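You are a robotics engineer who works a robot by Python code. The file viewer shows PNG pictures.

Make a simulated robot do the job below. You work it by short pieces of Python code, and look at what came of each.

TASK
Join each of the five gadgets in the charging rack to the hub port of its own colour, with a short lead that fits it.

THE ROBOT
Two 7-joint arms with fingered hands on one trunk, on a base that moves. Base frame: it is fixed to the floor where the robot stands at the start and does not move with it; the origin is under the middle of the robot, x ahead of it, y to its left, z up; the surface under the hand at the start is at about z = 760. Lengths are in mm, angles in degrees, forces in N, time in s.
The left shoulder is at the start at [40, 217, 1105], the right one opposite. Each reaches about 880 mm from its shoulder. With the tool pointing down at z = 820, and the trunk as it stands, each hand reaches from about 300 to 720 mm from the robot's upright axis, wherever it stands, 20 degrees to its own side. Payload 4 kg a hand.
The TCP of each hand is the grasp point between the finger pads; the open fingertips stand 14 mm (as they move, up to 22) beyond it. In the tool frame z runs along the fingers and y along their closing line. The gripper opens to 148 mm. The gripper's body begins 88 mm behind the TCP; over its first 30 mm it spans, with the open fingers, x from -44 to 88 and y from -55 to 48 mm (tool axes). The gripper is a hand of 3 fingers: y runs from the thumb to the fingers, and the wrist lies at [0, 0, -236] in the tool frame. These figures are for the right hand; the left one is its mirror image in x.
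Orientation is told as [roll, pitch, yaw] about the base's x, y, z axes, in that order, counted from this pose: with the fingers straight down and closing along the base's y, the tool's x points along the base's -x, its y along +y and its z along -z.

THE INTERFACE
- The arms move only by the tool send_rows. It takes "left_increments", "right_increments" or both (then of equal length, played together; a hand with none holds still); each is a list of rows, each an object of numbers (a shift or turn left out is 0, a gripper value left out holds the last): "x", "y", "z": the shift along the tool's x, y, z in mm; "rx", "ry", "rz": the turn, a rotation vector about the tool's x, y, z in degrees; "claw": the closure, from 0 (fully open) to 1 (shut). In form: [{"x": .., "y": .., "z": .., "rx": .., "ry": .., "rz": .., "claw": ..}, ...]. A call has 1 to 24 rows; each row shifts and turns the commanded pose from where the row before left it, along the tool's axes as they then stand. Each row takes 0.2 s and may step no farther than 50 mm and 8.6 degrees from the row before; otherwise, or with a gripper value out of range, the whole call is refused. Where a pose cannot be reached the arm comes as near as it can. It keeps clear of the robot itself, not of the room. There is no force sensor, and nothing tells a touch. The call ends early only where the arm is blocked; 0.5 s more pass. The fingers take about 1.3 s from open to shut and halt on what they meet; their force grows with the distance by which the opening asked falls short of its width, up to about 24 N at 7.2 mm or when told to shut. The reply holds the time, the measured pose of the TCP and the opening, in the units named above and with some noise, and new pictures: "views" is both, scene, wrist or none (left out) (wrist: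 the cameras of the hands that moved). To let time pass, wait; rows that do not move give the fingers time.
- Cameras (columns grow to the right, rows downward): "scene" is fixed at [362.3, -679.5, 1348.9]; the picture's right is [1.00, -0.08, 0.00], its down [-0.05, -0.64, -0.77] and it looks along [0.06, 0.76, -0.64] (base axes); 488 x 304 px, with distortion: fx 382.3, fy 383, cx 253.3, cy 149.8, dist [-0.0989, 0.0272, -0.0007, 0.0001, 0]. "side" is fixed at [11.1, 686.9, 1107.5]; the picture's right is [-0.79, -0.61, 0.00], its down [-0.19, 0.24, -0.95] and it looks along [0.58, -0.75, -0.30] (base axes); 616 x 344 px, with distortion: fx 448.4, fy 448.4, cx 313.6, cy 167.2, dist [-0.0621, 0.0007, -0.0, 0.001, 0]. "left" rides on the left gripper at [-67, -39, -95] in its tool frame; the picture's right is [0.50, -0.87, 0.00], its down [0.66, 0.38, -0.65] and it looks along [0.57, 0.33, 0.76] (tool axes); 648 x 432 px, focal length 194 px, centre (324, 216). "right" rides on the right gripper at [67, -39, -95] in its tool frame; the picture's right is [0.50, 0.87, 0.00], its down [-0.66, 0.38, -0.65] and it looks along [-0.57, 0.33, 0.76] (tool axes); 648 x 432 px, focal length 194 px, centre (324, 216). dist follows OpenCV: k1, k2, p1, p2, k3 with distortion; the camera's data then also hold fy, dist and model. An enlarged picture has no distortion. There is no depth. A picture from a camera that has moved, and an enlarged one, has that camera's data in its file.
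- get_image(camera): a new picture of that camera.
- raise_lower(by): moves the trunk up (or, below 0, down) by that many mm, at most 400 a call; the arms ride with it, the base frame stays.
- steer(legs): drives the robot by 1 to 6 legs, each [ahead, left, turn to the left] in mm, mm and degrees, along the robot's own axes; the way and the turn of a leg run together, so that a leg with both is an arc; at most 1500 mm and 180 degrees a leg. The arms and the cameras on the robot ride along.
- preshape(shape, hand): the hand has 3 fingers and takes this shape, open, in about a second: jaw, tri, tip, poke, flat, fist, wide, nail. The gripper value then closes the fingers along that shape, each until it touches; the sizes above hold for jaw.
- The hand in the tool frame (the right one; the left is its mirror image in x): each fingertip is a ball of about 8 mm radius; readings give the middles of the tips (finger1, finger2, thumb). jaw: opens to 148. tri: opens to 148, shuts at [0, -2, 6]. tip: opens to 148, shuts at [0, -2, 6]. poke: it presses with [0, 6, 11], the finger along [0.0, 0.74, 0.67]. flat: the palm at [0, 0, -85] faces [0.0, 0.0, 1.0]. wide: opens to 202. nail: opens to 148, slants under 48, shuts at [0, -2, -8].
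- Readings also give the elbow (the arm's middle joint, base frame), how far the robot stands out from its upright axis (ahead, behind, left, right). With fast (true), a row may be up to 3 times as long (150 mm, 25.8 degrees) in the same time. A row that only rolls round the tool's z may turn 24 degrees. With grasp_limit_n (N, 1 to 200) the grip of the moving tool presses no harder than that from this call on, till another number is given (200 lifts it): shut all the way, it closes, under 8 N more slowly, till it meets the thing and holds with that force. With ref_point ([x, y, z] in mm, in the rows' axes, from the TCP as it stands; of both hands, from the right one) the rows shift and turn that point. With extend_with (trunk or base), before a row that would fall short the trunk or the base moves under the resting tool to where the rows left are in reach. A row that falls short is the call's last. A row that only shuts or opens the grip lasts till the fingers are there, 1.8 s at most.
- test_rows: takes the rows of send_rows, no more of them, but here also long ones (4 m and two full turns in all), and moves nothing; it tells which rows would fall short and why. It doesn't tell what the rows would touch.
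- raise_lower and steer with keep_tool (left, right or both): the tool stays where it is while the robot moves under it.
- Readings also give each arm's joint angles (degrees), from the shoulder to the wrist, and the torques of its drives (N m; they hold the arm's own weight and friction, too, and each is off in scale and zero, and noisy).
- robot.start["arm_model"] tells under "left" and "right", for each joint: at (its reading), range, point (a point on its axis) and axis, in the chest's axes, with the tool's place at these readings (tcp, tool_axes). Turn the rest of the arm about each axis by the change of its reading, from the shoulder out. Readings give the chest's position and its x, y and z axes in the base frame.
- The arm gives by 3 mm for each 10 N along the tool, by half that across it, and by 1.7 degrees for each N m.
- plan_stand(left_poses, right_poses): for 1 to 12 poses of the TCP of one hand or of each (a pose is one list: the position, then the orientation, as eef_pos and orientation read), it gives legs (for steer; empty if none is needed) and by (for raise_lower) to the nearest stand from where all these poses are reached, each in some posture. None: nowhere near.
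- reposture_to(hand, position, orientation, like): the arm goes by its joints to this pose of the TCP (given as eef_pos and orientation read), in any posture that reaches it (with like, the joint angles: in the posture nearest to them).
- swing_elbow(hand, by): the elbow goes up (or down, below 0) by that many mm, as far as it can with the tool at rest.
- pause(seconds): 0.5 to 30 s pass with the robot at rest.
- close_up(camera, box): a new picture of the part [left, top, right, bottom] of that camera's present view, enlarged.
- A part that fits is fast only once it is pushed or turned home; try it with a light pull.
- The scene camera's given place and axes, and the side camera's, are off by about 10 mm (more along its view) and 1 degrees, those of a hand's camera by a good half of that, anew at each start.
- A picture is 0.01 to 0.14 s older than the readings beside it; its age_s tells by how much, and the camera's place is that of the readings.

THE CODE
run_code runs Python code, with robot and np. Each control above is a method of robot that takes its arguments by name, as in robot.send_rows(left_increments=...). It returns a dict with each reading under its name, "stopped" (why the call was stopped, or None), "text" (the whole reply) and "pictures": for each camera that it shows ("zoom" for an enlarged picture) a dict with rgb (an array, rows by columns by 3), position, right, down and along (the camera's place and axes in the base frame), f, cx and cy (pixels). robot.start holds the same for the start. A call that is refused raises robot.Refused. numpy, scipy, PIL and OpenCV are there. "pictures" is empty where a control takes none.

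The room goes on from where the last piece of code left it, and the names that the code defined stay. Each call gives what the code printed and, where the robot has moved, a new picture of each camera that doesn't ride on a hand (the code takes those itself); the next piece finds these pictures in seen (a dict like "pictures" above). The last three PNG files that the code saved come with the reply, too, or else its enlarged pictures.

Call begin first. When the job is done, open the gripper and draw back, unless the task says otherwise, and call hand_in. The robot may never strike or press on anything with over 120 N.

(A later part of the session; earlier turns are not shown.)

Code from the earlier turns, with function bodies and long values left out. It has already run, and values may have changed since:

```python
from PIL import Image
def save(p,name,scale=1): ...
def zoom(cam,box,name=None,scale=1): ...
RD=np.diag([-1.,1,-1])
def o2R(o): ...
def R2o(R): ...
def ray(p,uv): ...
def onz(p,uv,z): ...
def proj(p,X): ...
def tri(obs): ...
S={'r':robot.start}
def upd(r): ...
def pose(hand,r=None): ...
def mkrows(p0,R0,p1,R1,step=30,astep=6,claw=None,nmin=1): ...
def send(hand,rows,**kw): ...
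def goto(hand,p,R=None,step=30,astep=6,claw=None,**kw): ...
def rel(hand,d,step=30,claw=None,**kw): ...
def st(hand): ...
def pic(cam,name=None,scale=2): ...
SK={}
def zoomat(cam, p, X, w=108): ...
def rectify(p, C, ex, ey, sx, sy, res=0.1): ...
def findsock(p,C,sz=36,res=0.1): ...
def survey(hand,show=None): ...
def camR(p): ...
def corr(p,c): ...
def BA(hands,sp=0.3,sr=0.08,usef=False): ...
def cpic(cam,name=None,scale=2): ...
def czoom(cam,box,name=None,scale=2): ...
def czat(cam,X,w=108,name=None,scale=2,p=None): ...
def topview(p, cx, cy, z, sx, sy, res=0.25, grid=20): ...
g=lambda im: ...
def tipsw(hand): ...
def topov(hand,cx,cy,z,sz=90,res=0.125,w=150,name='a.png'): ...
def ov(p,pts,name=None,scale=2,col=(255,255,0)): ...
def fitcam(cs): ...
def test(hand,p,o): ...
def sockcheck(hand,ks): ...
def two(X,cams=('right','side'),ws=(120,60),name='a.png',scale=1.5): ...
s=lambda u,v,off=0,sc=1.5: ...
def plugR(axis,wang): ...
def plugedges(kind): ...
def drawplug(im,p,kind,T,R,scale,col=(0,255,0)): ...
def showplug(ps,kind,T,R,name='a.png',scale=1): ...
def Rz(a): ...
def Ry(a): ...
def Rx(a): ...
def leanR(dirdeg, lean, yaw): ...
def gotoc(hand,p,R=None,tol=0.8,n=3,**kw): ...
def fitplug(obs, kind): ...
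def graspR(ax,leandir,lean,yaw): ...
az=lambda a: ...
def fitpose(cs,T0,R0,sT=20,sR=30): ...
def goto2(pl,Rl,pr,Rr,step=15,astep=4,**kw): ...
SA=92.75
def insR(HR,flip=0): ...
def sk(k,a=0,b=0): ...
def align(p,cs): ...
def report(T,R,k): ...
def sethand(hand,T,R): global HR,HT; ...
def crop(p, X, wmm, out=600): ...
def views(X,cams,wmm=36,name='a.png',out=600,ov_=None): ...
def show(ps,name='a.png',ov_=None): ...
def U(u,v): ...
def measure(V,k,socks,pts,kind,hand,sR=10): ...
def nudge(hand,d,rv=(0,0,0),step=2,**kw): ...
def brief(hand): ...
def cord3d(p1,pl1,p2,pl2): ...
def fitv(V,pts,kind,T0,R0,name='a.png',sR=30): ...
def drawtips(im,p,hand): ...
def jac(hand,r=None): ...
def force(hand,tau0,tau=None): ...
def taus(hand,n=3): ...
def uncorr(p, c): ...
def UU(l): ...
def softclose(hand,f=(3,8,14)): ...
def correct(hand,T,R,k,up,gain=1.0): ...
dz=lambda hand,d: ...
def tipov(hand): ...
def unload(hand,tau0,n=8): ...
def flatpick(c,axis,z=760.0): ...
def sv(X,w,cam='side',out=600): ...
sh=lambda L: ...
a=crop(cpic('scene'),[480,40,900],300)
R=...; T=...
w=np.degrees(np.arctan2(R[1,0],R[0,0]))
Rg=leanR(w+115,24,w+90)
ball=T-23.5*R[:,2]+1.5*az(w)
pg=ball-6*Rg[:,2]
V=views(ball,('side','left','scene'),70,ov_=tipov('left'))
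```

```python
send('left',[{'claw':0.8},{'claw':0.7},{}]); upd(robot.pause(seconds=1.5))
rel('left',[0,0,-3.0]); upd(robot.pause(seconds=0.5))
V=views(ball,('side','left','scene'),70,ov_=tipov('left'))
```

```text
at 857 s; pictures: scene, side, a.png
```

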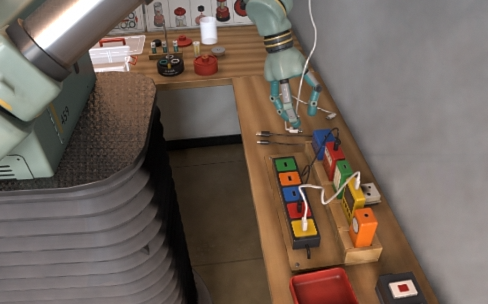

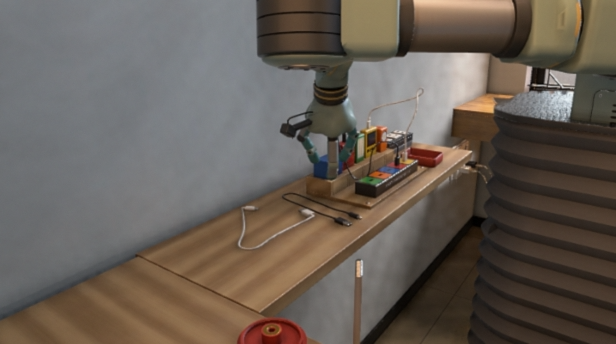

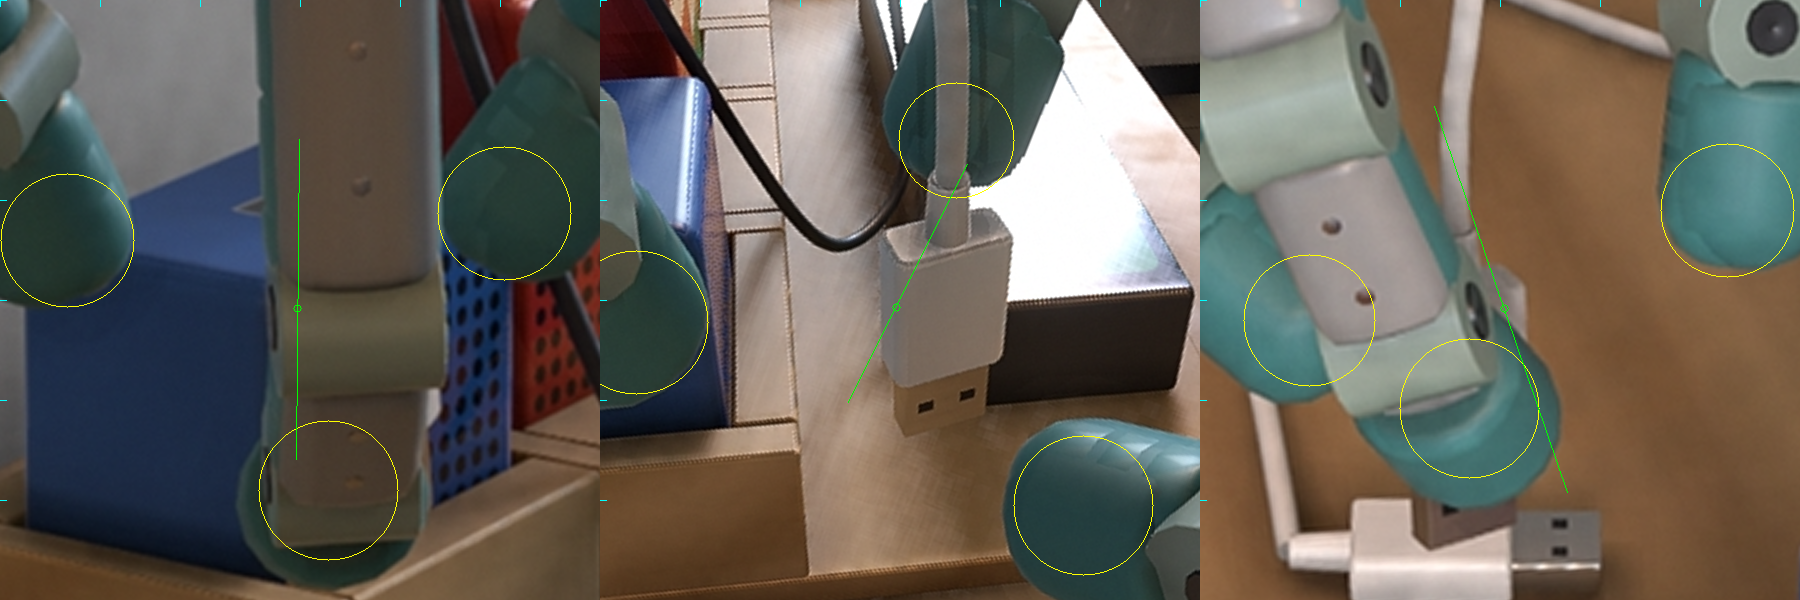

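```python
rel('left',[-4.5,-0.8,0]); upd(robot.pause(seconds=0.5))
V0=views(ball,('left',),70,ov_=tipov('left'),name='b.png')
softclose('left',(3,7))
V=views(ball,('side','left','scene'),70,ov_=tipov('left'))
```

```text
4.5 [[-8.3, 4.4, 5.3], [7.8, 3.5, 5.6], [-0.2, -6.5, 4.3]]
3.1 [[-6.9, 2.7, 5.1], [7.8, 3.5, 5.6], [0.1, -5.5, 4.5]]
at 866 s; pictures: scene, side, b.png, a.png
```

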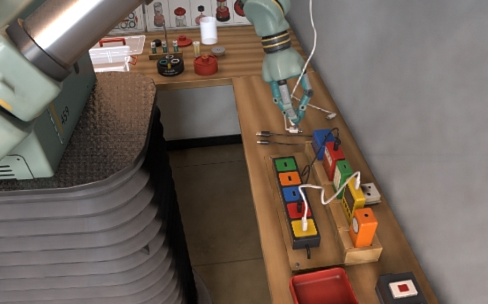

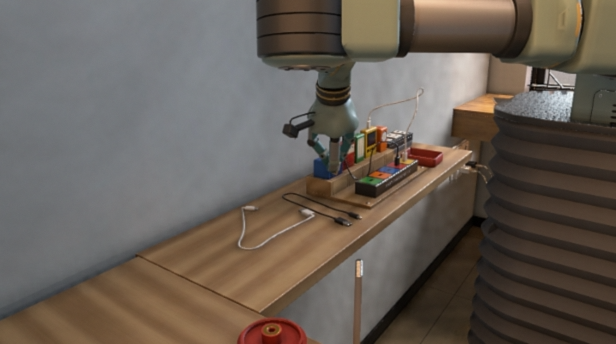

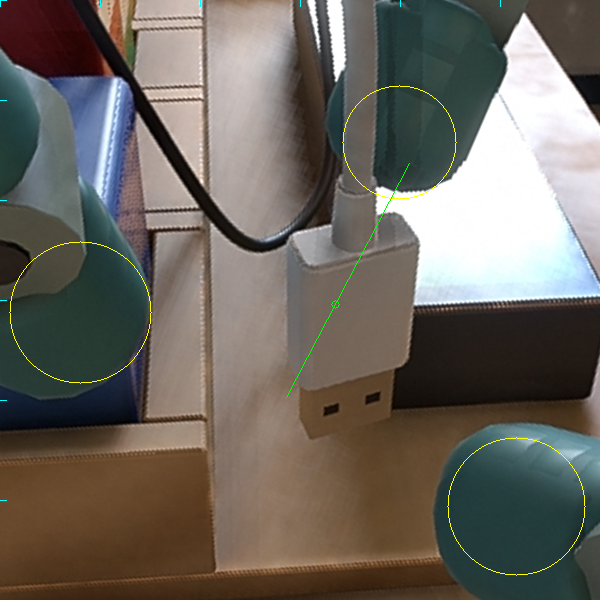

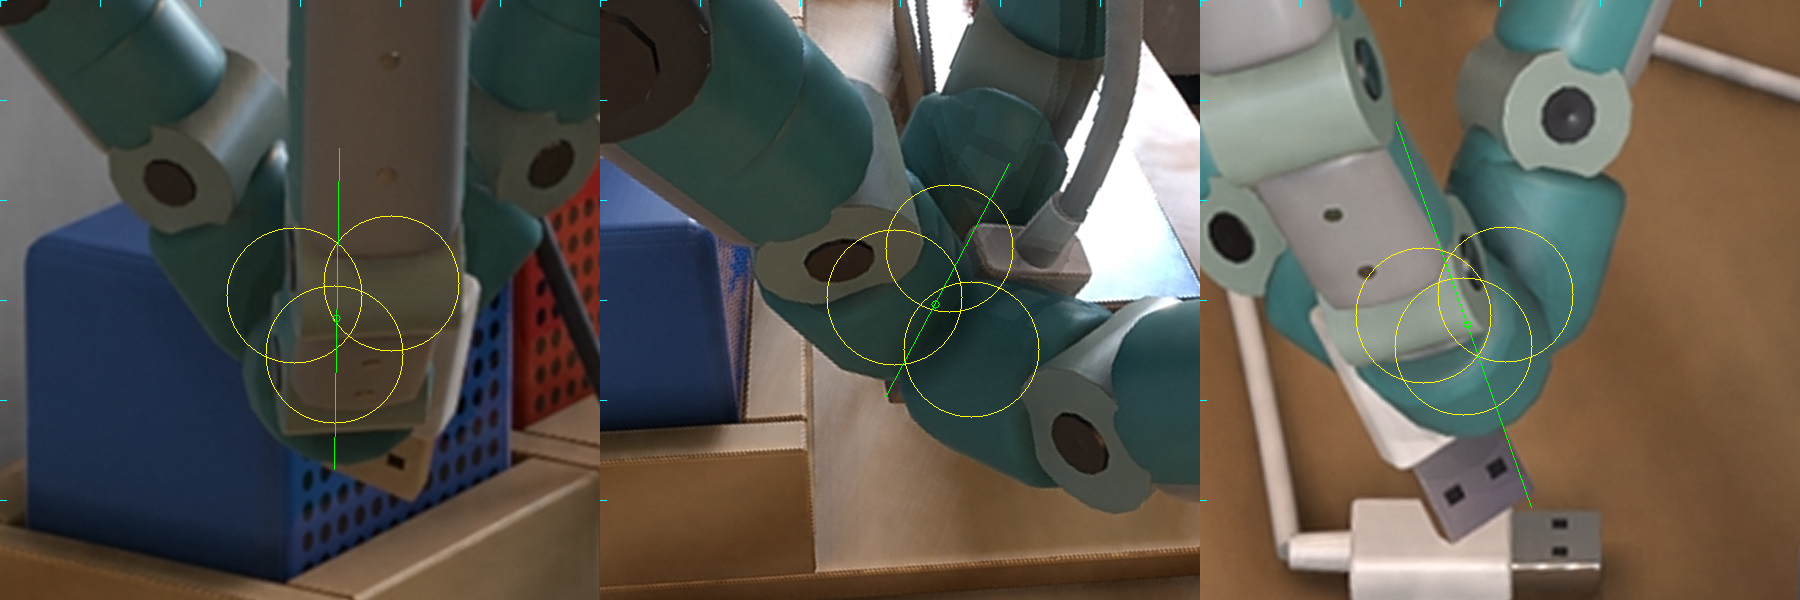

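```python
send('left',[{'claw':0.8},{'claw':0.72},{}]); upd(robot.pause(seconds=2.0))
V=views(ball,('side','left','scene'),70,ov_=tipov('left'))
```

```text
at 873 s; pictures: scene, side, a.png
```

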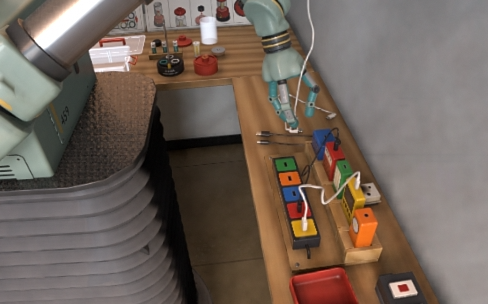

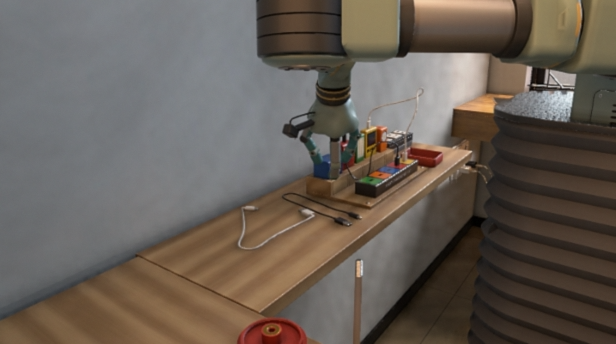

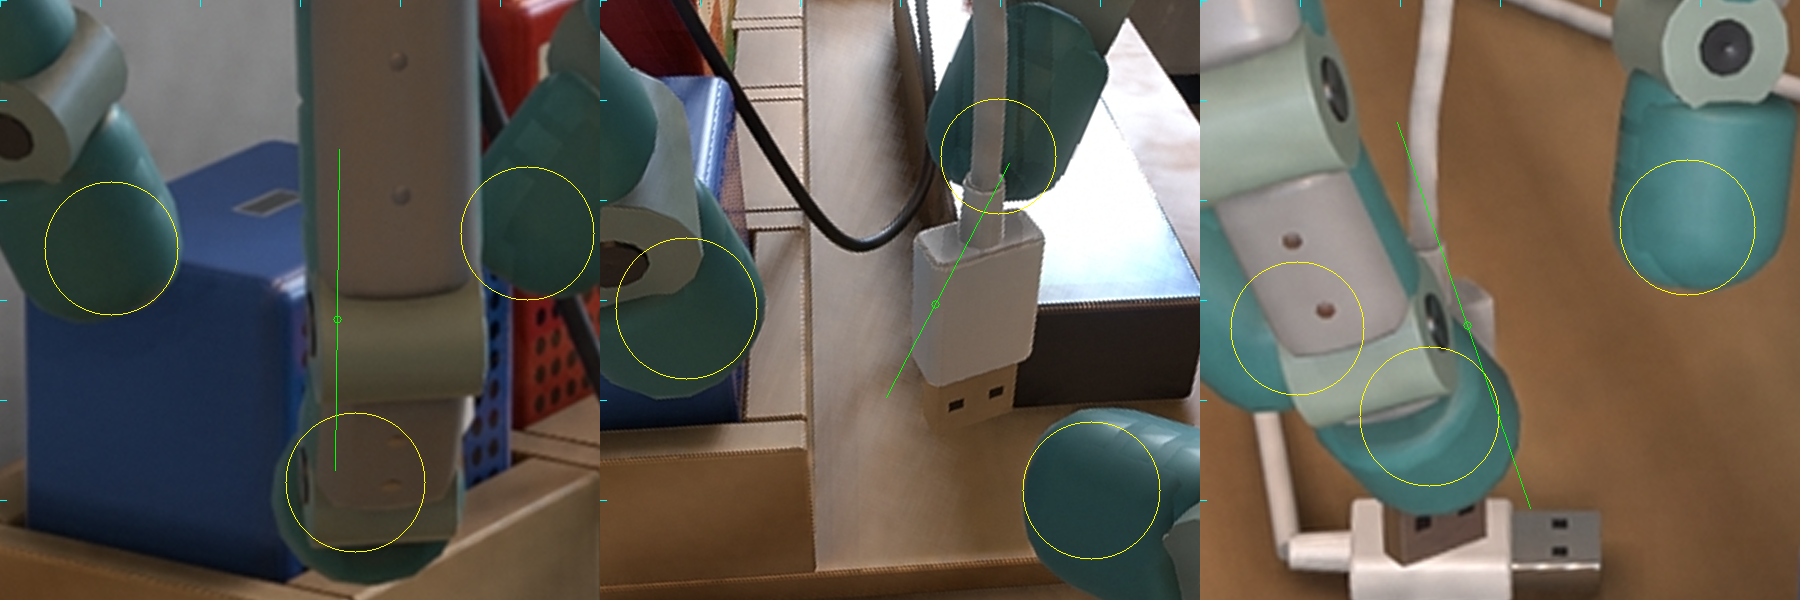

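```python
tp,tR=pose('left'); b0=tp+6*tR[:,2]; R1=leanR(w+118,24,w+100); b1=b0+[-3.0,-0.8,0]
goto('left',b1-6*R1[:,2],R1,step=2,astep=3); upd(robot.pause(seconds=0.5))
send('left',[{'claw':0.75},{'claw':0.78},{'claw':0.81}]); upd(robot.pause(seconds=0.7))
send('left',[{'claw':0.97}],grasp_limit_n=3); upd(robot.pause(seconds=0.5)); print(S['r']['left_gripper_width'],S['r']['left_fingertips'])
V=views(b1,('side','left','scene'),70,ov_=tipov('left'))
```

```text
10.7 [[-10.3, 6.5, 5.1], [10.6, 6.6, 5.6], [0.2, -10.8, 5.5]]
at 879 s; pictures: scene, side, a.png
```

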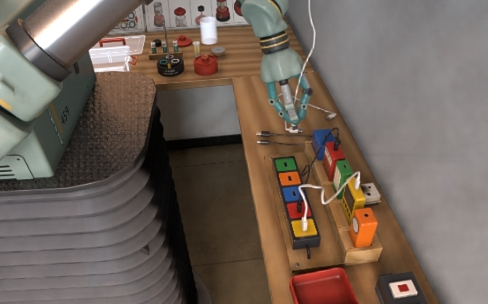

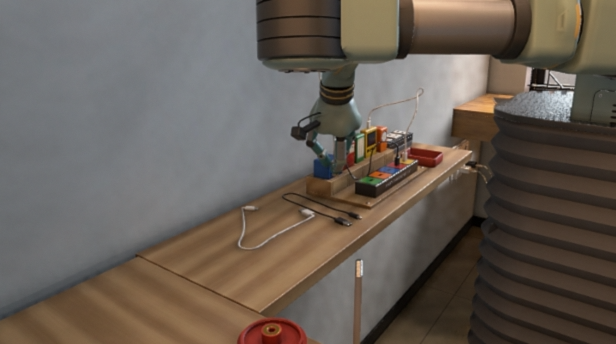

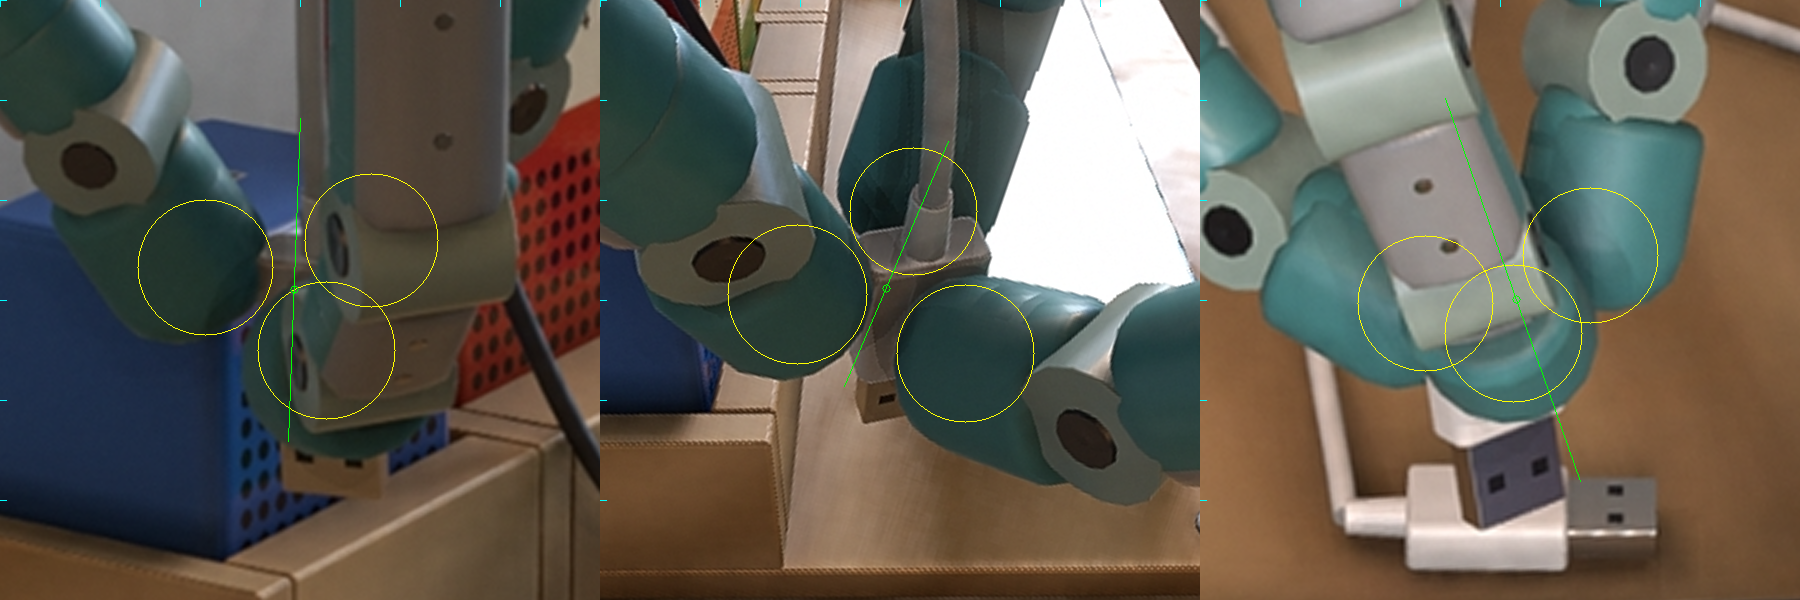

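```python
send('left',[{'claw':0.97},{},{}],grasp_limit_n=10); print(S['r']['left_gripper_width'],S['r']['left_fingertips'])
goto2([450,70,920],leanR(135,8,115),[545,-60,1080],Rz(35)@RD,step=10)
print(S['r']['left_gripper_width'],S['r']['left_fingertips'])
V=views(pose('left')[0]+[0,0,-10],('side','left','scene'),60,ov_=tipov('left'))
```

```text
9.4 [[-10.8, 4.8, 5.5], [9.6, 5.8, 3.8], [0.1, -9.5, 4.9]]
9.3 [[-8.9, 5.6, 4.8], [9.6, 5.8, 3.8], [0.1, -9.5, 4.9]]
at 883 s; pictures: scene, side, a.png
```

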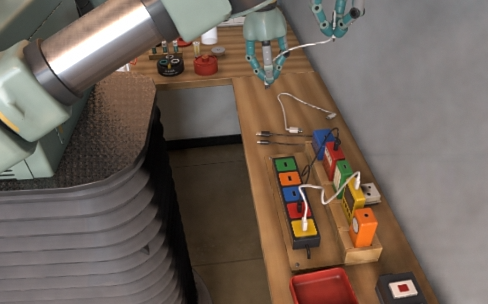

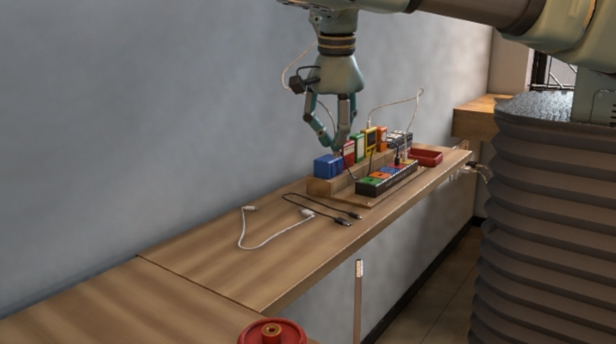

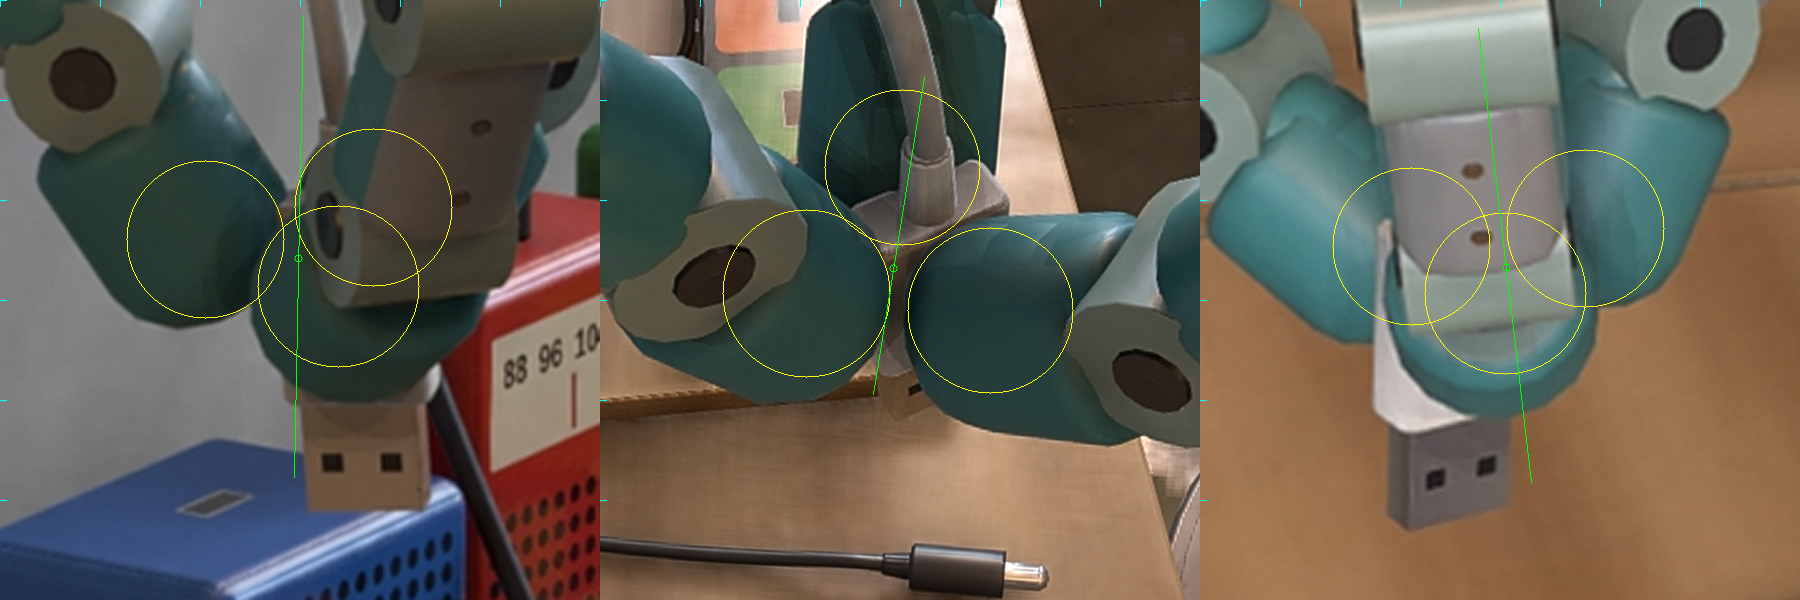

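```python
goto2([390,25,920],Rz(158)@RD,[554,-54,960],Rz(62.75)@RD,step=10)
goto2([390,20,905],Rz(160)@RD,[554,-54,878],Rz(62.75)@RD,step=8)
print(S['r']['right_gripper_width'],S['r']['left_gripper_width'],S['r']['left_elbow'])
V=views(SK['gB']+[0,0,20],('right','side','left'),60)
V2=views([520,-60,870],('right','side','left'),220,name='b.png')
```

```text
0.0 9.3 [320.9, 289.7, 1168.2]
at 890 s; pictures: scene, side, a.png, b.png
```

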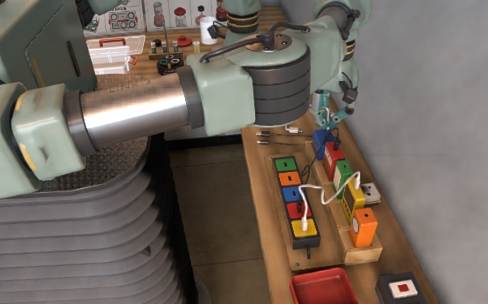

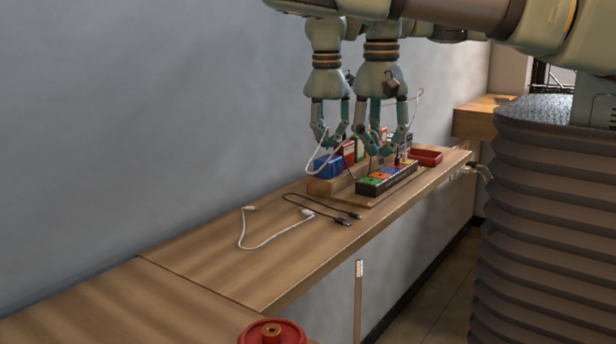

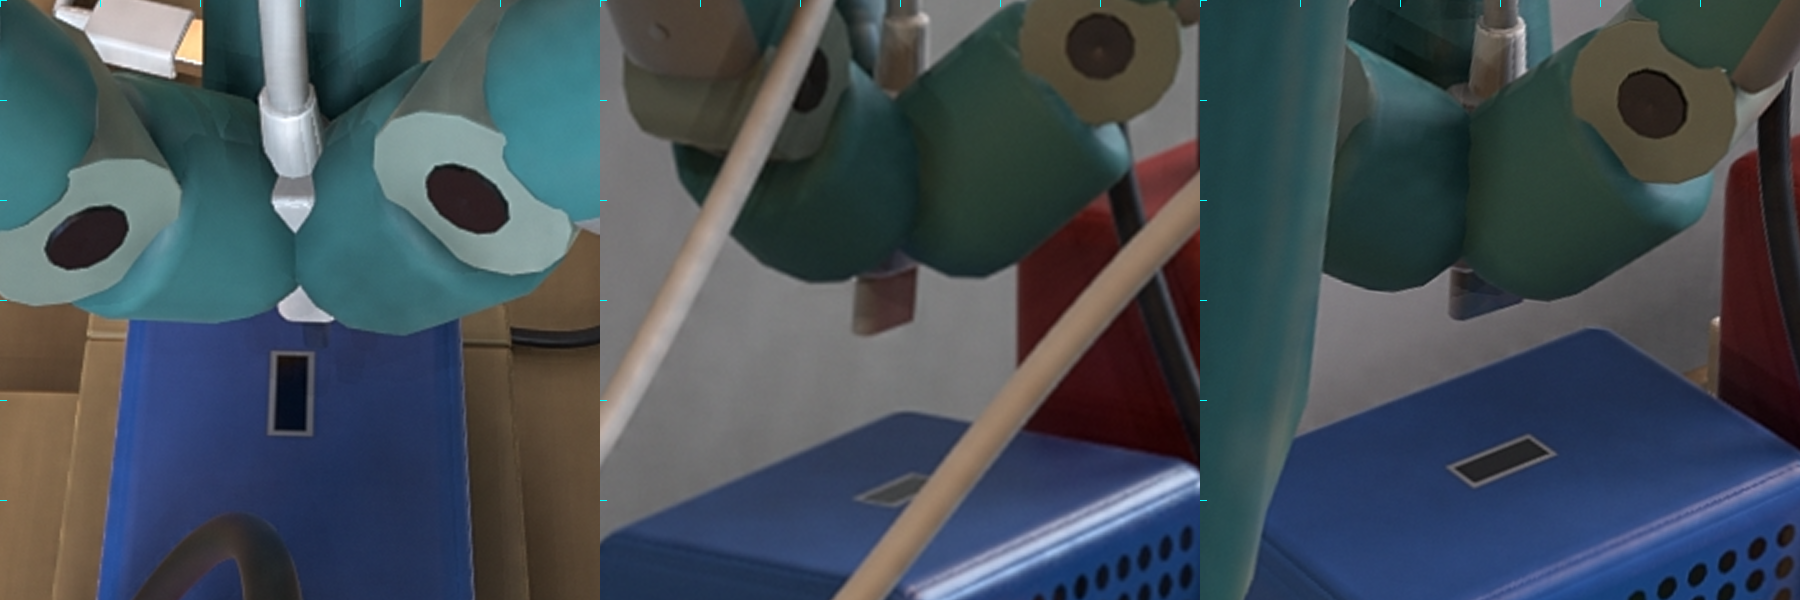

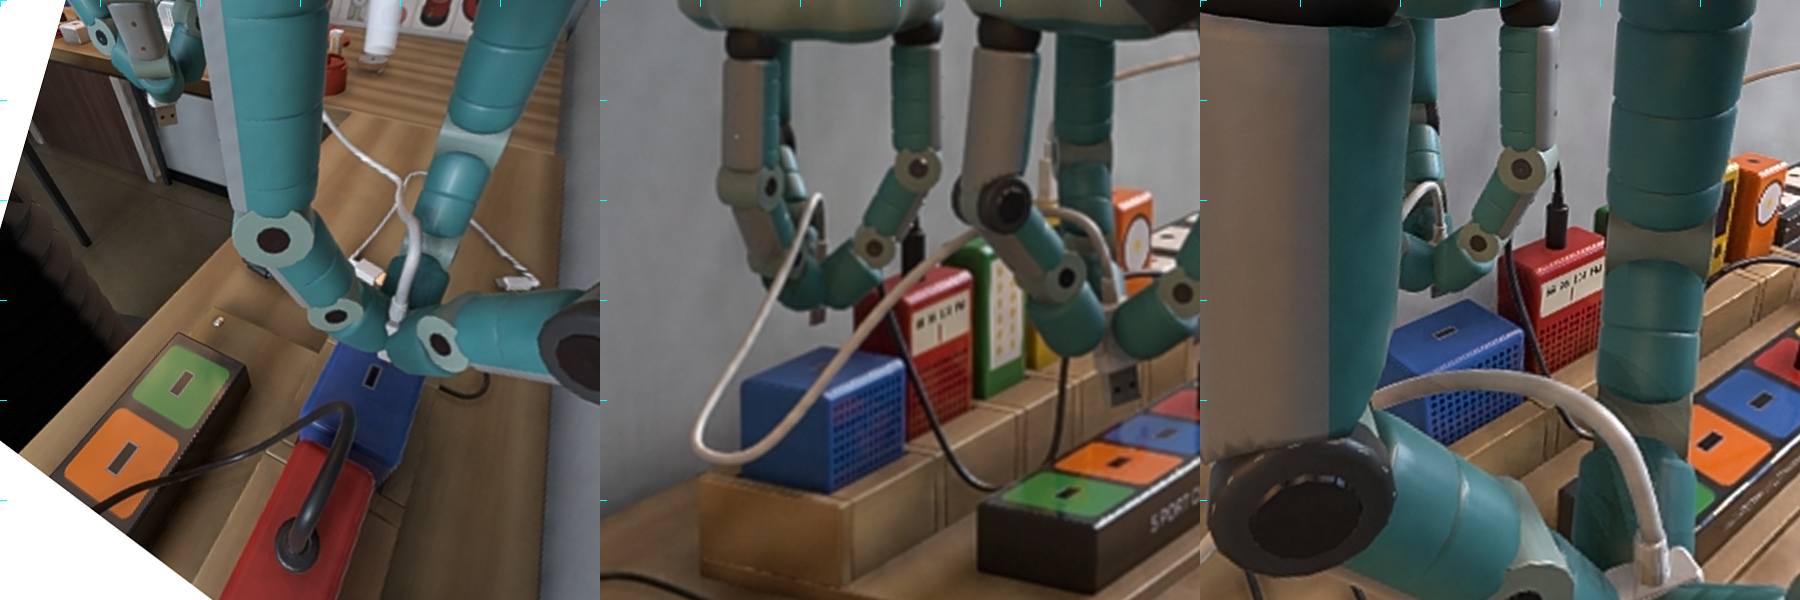

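```python
tp,tR=pose('right'); HT=np.array([3,-2,22.]); HR=tR.T@plugR([0,0,-1],SA)
T,R=measure(V,'gB',[(291,393),(903,490),(1502,461)],[(303,346,(-4.15,-1.25,0)),(326,346,(-4.15,1.25,0)),(288,100,(0,0,-31.6)),(853,332,(4.15,1.25,0)),(866,336,(4.15,-1.25,0)),(914,319,(-4.15,-1.25,0)),(908,17,(0,0,-31.6)),(1449,315,(4.15,1.25,0)),(1459,320,(4.15,-1.25,0)),(1522,300,(-4.15,-1.25,0)),(1502,25,(0,0,-31.6))],'C','right')
sethand('right',T,R); Image.open('a.png').save('b.png')
correct('right',T,R,'gB',4.0)
V=views(SK['gB']+[0,0,12],('right','side','left'),40)
```

```text
align [1.02 0.3 ] res px [ 0. -0.]
align [-0.3   0.16] res px [0. 0.]
align [-0.21  0.82] res px [0. 0.]
res mm [-0.13 -0.04  0.06 -0.14 -0.14  0.39 -0.43 -0.37  0.38 -0.22 -0.04 -0.38 -0.42  0.22 -0.37 -0.15  0.14  0.49  0.34  0.04  0.06  0.24]
tip off: along(y) 0.27 across(x) 2.43 up 17.26 | axis lean y 0.5 x 4.6 | twist 1.5
in hand [ 1.9  -2.67 22.97] axis [-0.05 -0.07  1.  ] width az 148.7
move [ -2.42  -0.39 -13.26] turn [-0.61  4.57 -1.48]
at 892 s; pictures: scene, side, b.png, a.png
```

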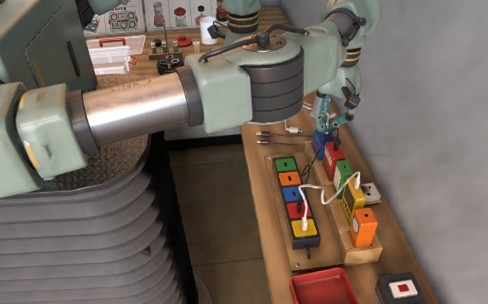

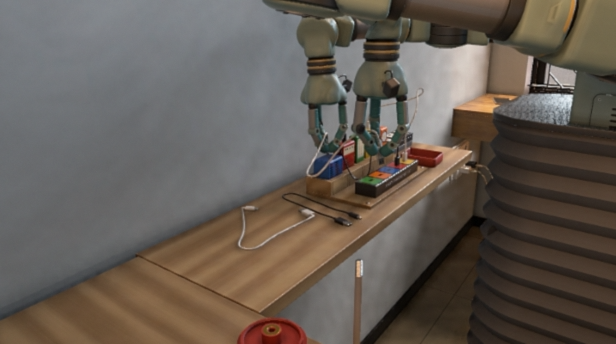

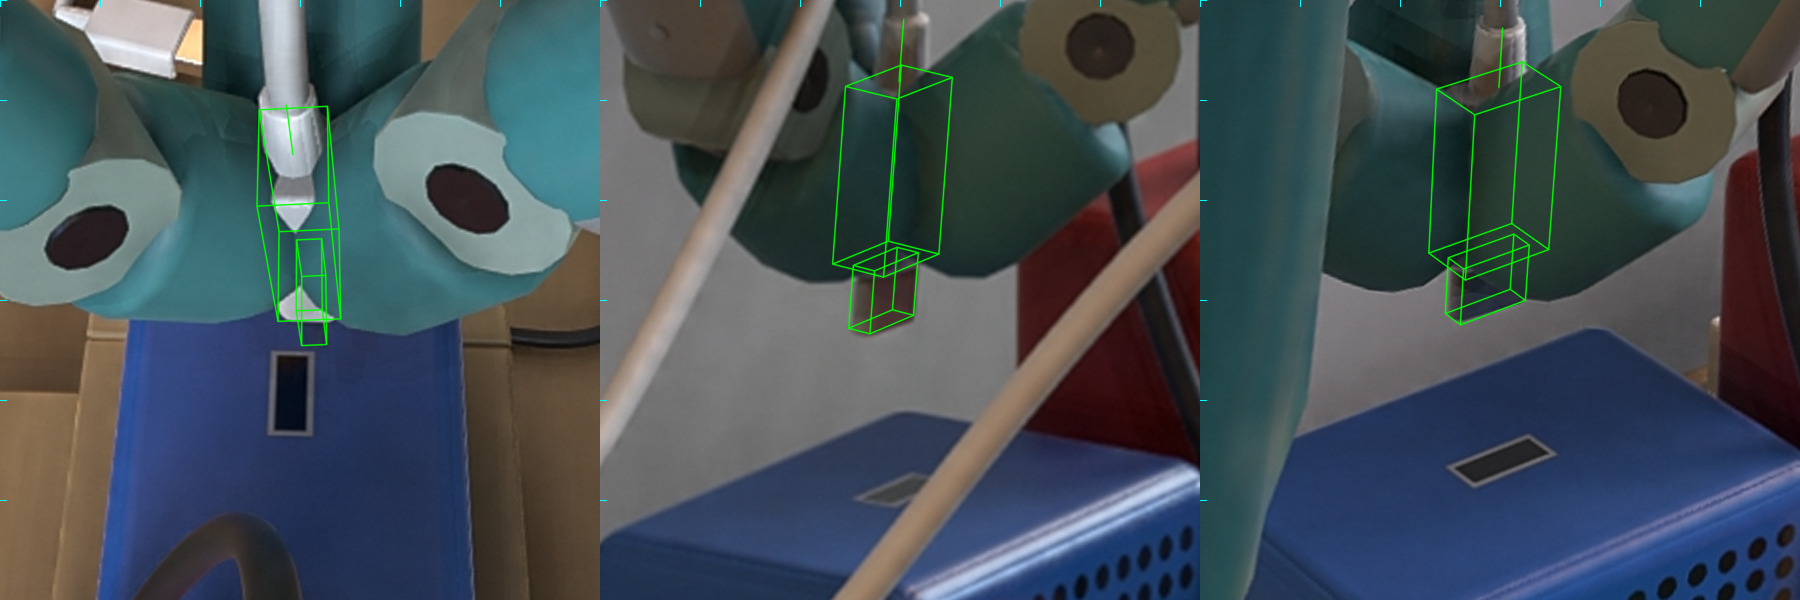

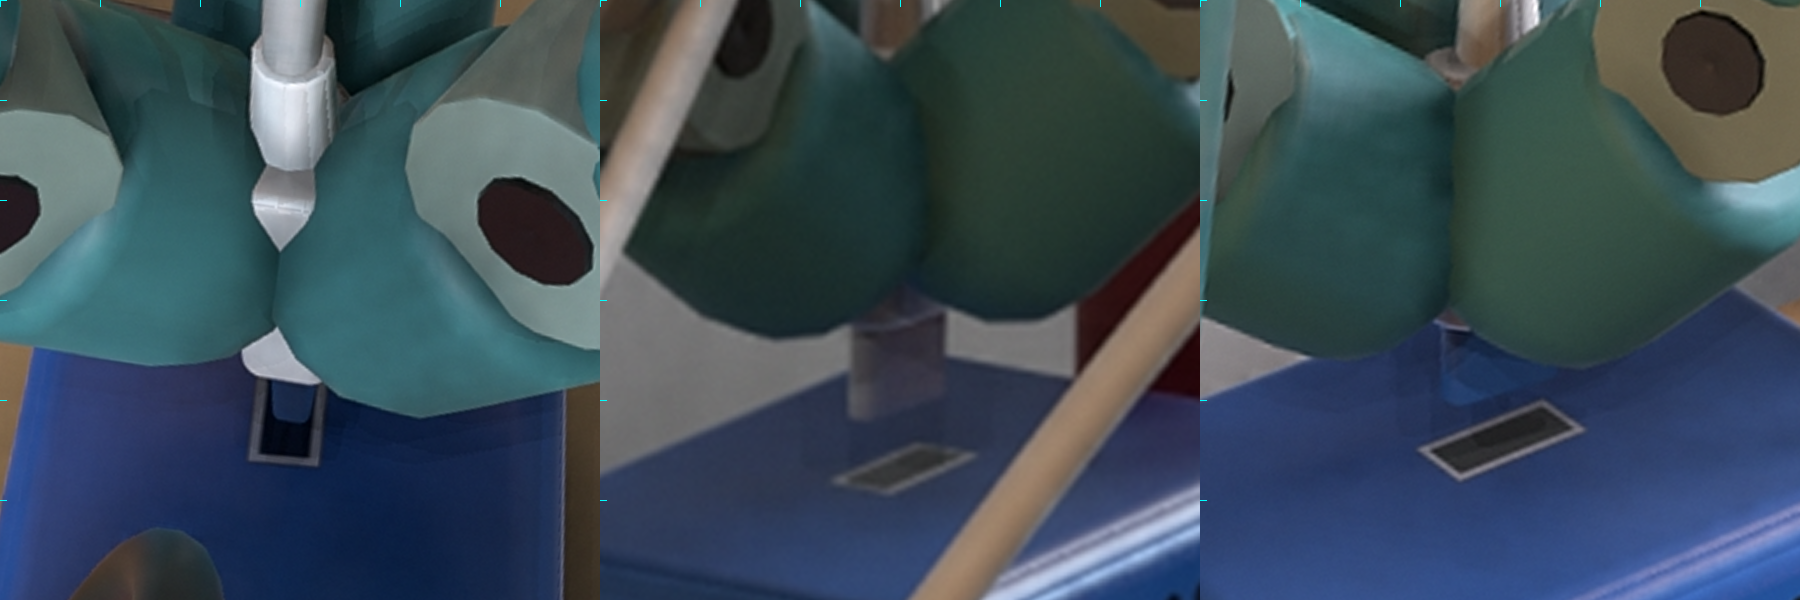

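```python
tau0=np.array(S['r']['right_joint torques'])
send('right',[dz('right',[-0.4,-0.2,-1.5]),dz('right',[0,0,-1.5]),{}]); print(pose('right')[0],force('right',tau0))
V=views(SK['gB']+[0,0,10],('right','side','left'),36,name='b.png')
send('right',[dz('right',[0,0,-1.3]),dz('right',[0,0,-1.3]),{}]); print(pose('right')[0],force('right',tau0))
V=views(SK['gB']+[0,0,10],('right','side','left'),36)
```

```text
[554.5 -54.3 863. ] [ 0.46 -0.14  1.86]
[555.1 -54.6 860.8] [ 1.98  0.79 -2.17]
at 894 s; pictures: scene, side, b.png, a.png
```

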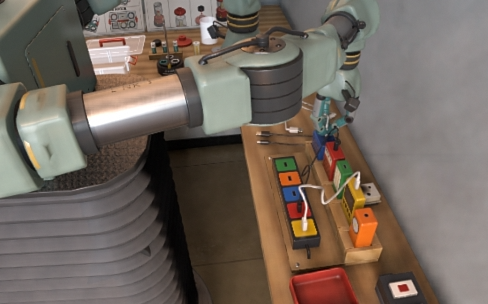

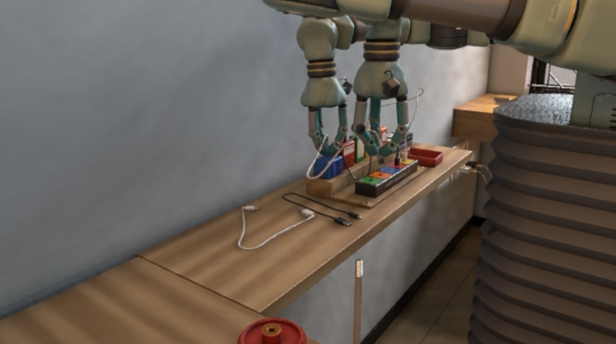

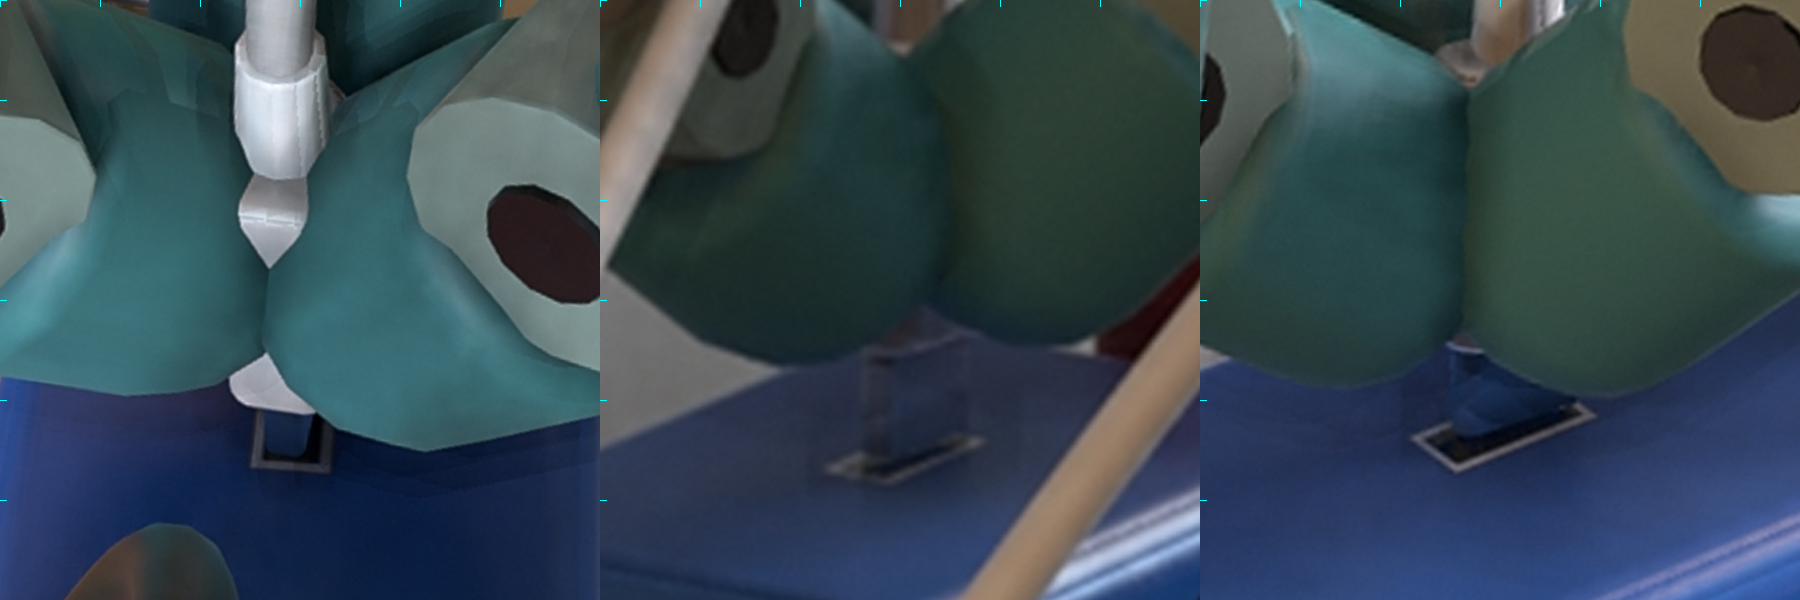

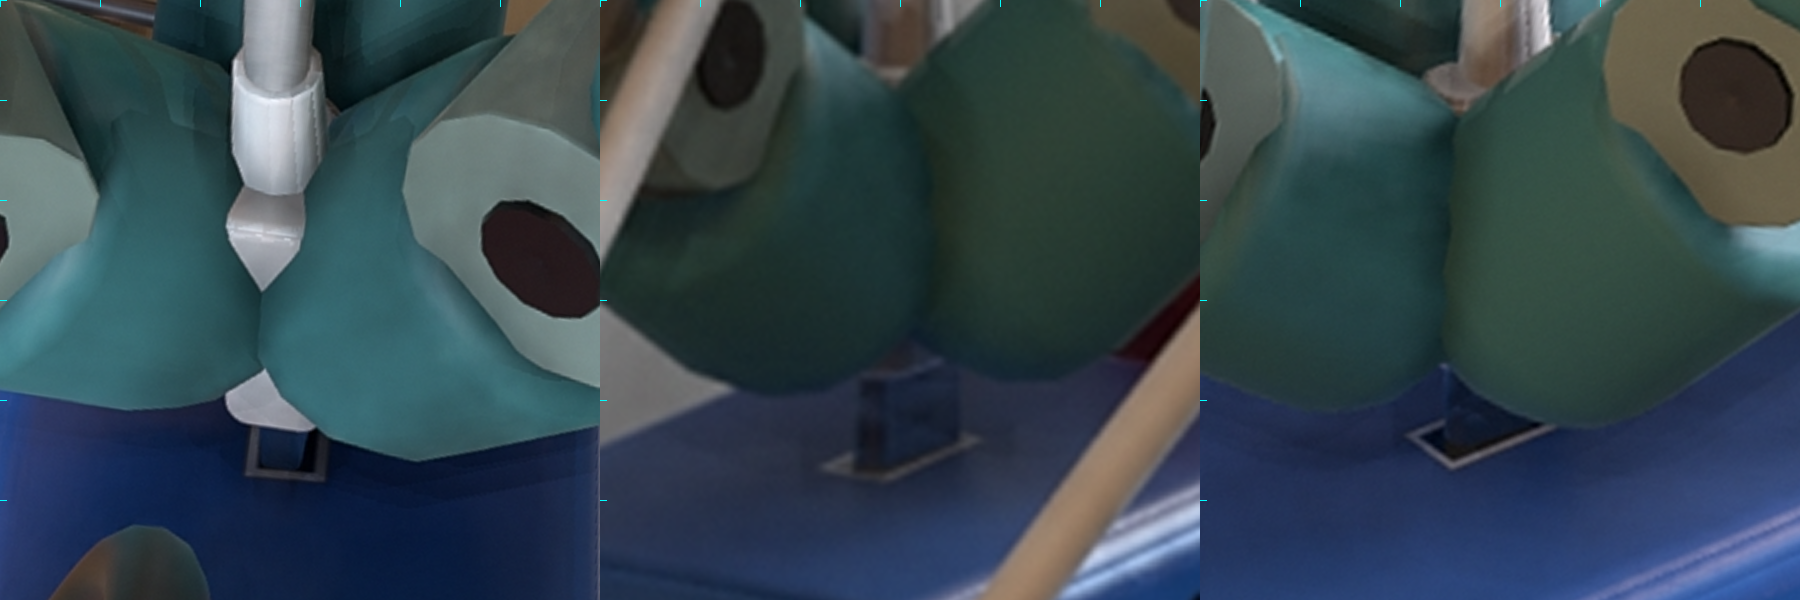

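```python
send('right',[dz('right',[0.2,0.4,-1.0]),{}])
send('right',[{'claw':1.0},{}],grasp_limit_n=16); send('right',[{'claw':1.0},{}],grasp_limit_n=24)
for i in range(5):
    send('right',[dz('right',[0,0,-2.0]),{}])
    F=force('right',tau0); print(pose('right')[0],F,S['r']['right_gripper_width'])
    if F[2]<-13: break
V=views(SK['gB']+[0,0,10],('right','side','left'),36)
```

```text
[554.5 -54.4 860.5] [ 2.21  1.98 -5.97] 0.0
[554.4 -54.3 860.3] [ 1.08  2.16 -8.66] 0.0
[554.5 -53.7 859.8] [  1.63   1.57 -10.61] 0.6
[554.9 -53.8 853. ] [ 0.17  0.28 -0.33] 0.2
[554.8 -53.8 852.6] [-0.06 -0.58 -4.44] 0.2
at 899 s; pictures: scene, side, a.png
```

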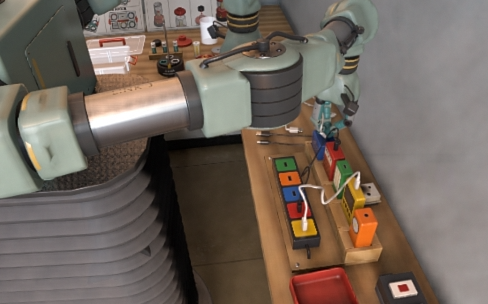

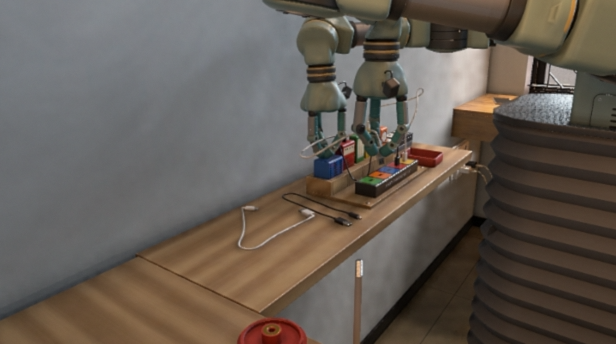

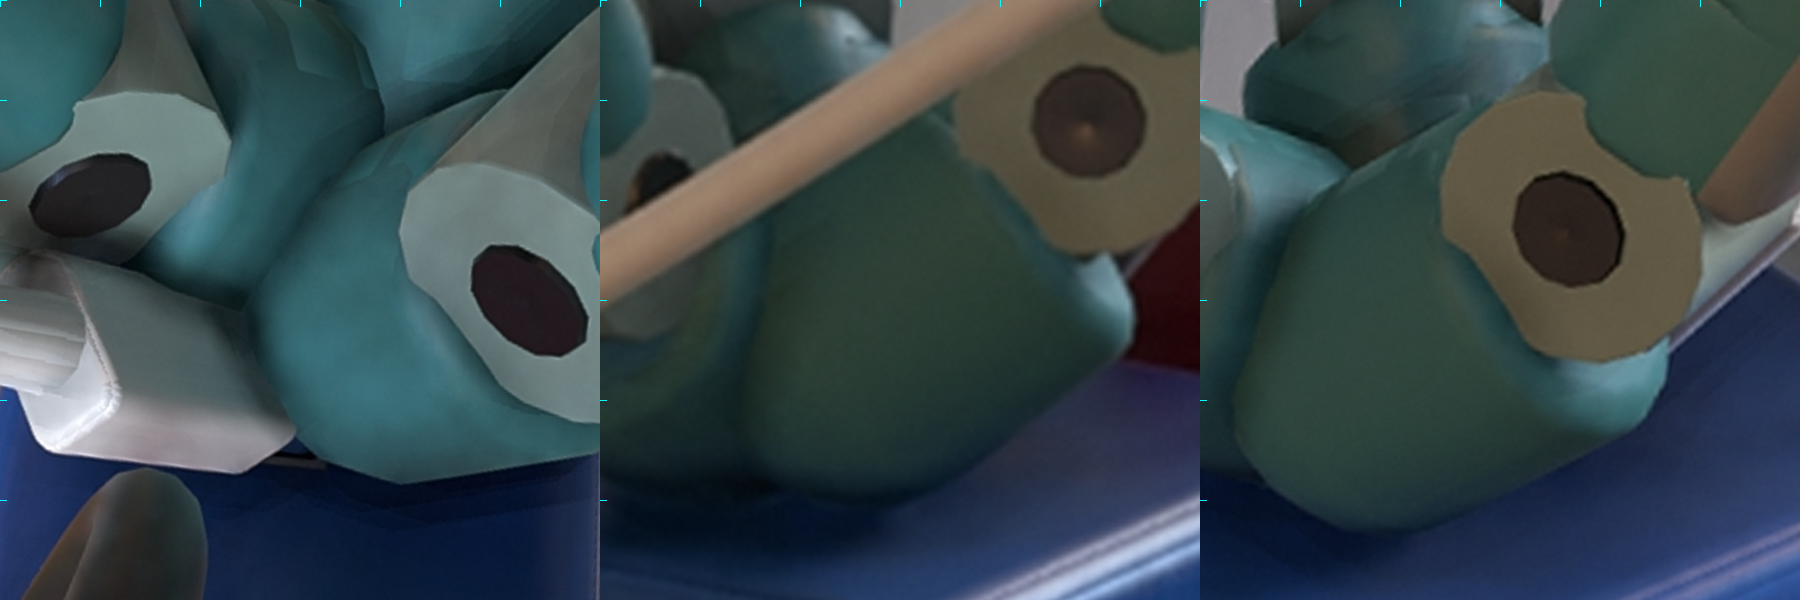

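```python
send('right',[dz('right',[0,0,2.0]),dz('right',[0,0,1.5]),{}])
V2=views([530,-60,870],('right','side','left'),150)
V3=views([480,-30,880],('scene','side'),300,name='b.png')
print(S['r']['right_fingertips'],S['r']['left_fingertips'])
```

```text
[[-4.8, 5.2, 2.8], [-6.7, -2.7, 2.9], [0.0, -4.2, 4.5]] [[-9.2, 5.8, 5.7], [8.6, 6.4, 4.9], [0.7, -9.1, 5.3]]
at 901 s; pictures: scene, side, a.png, b.png
```

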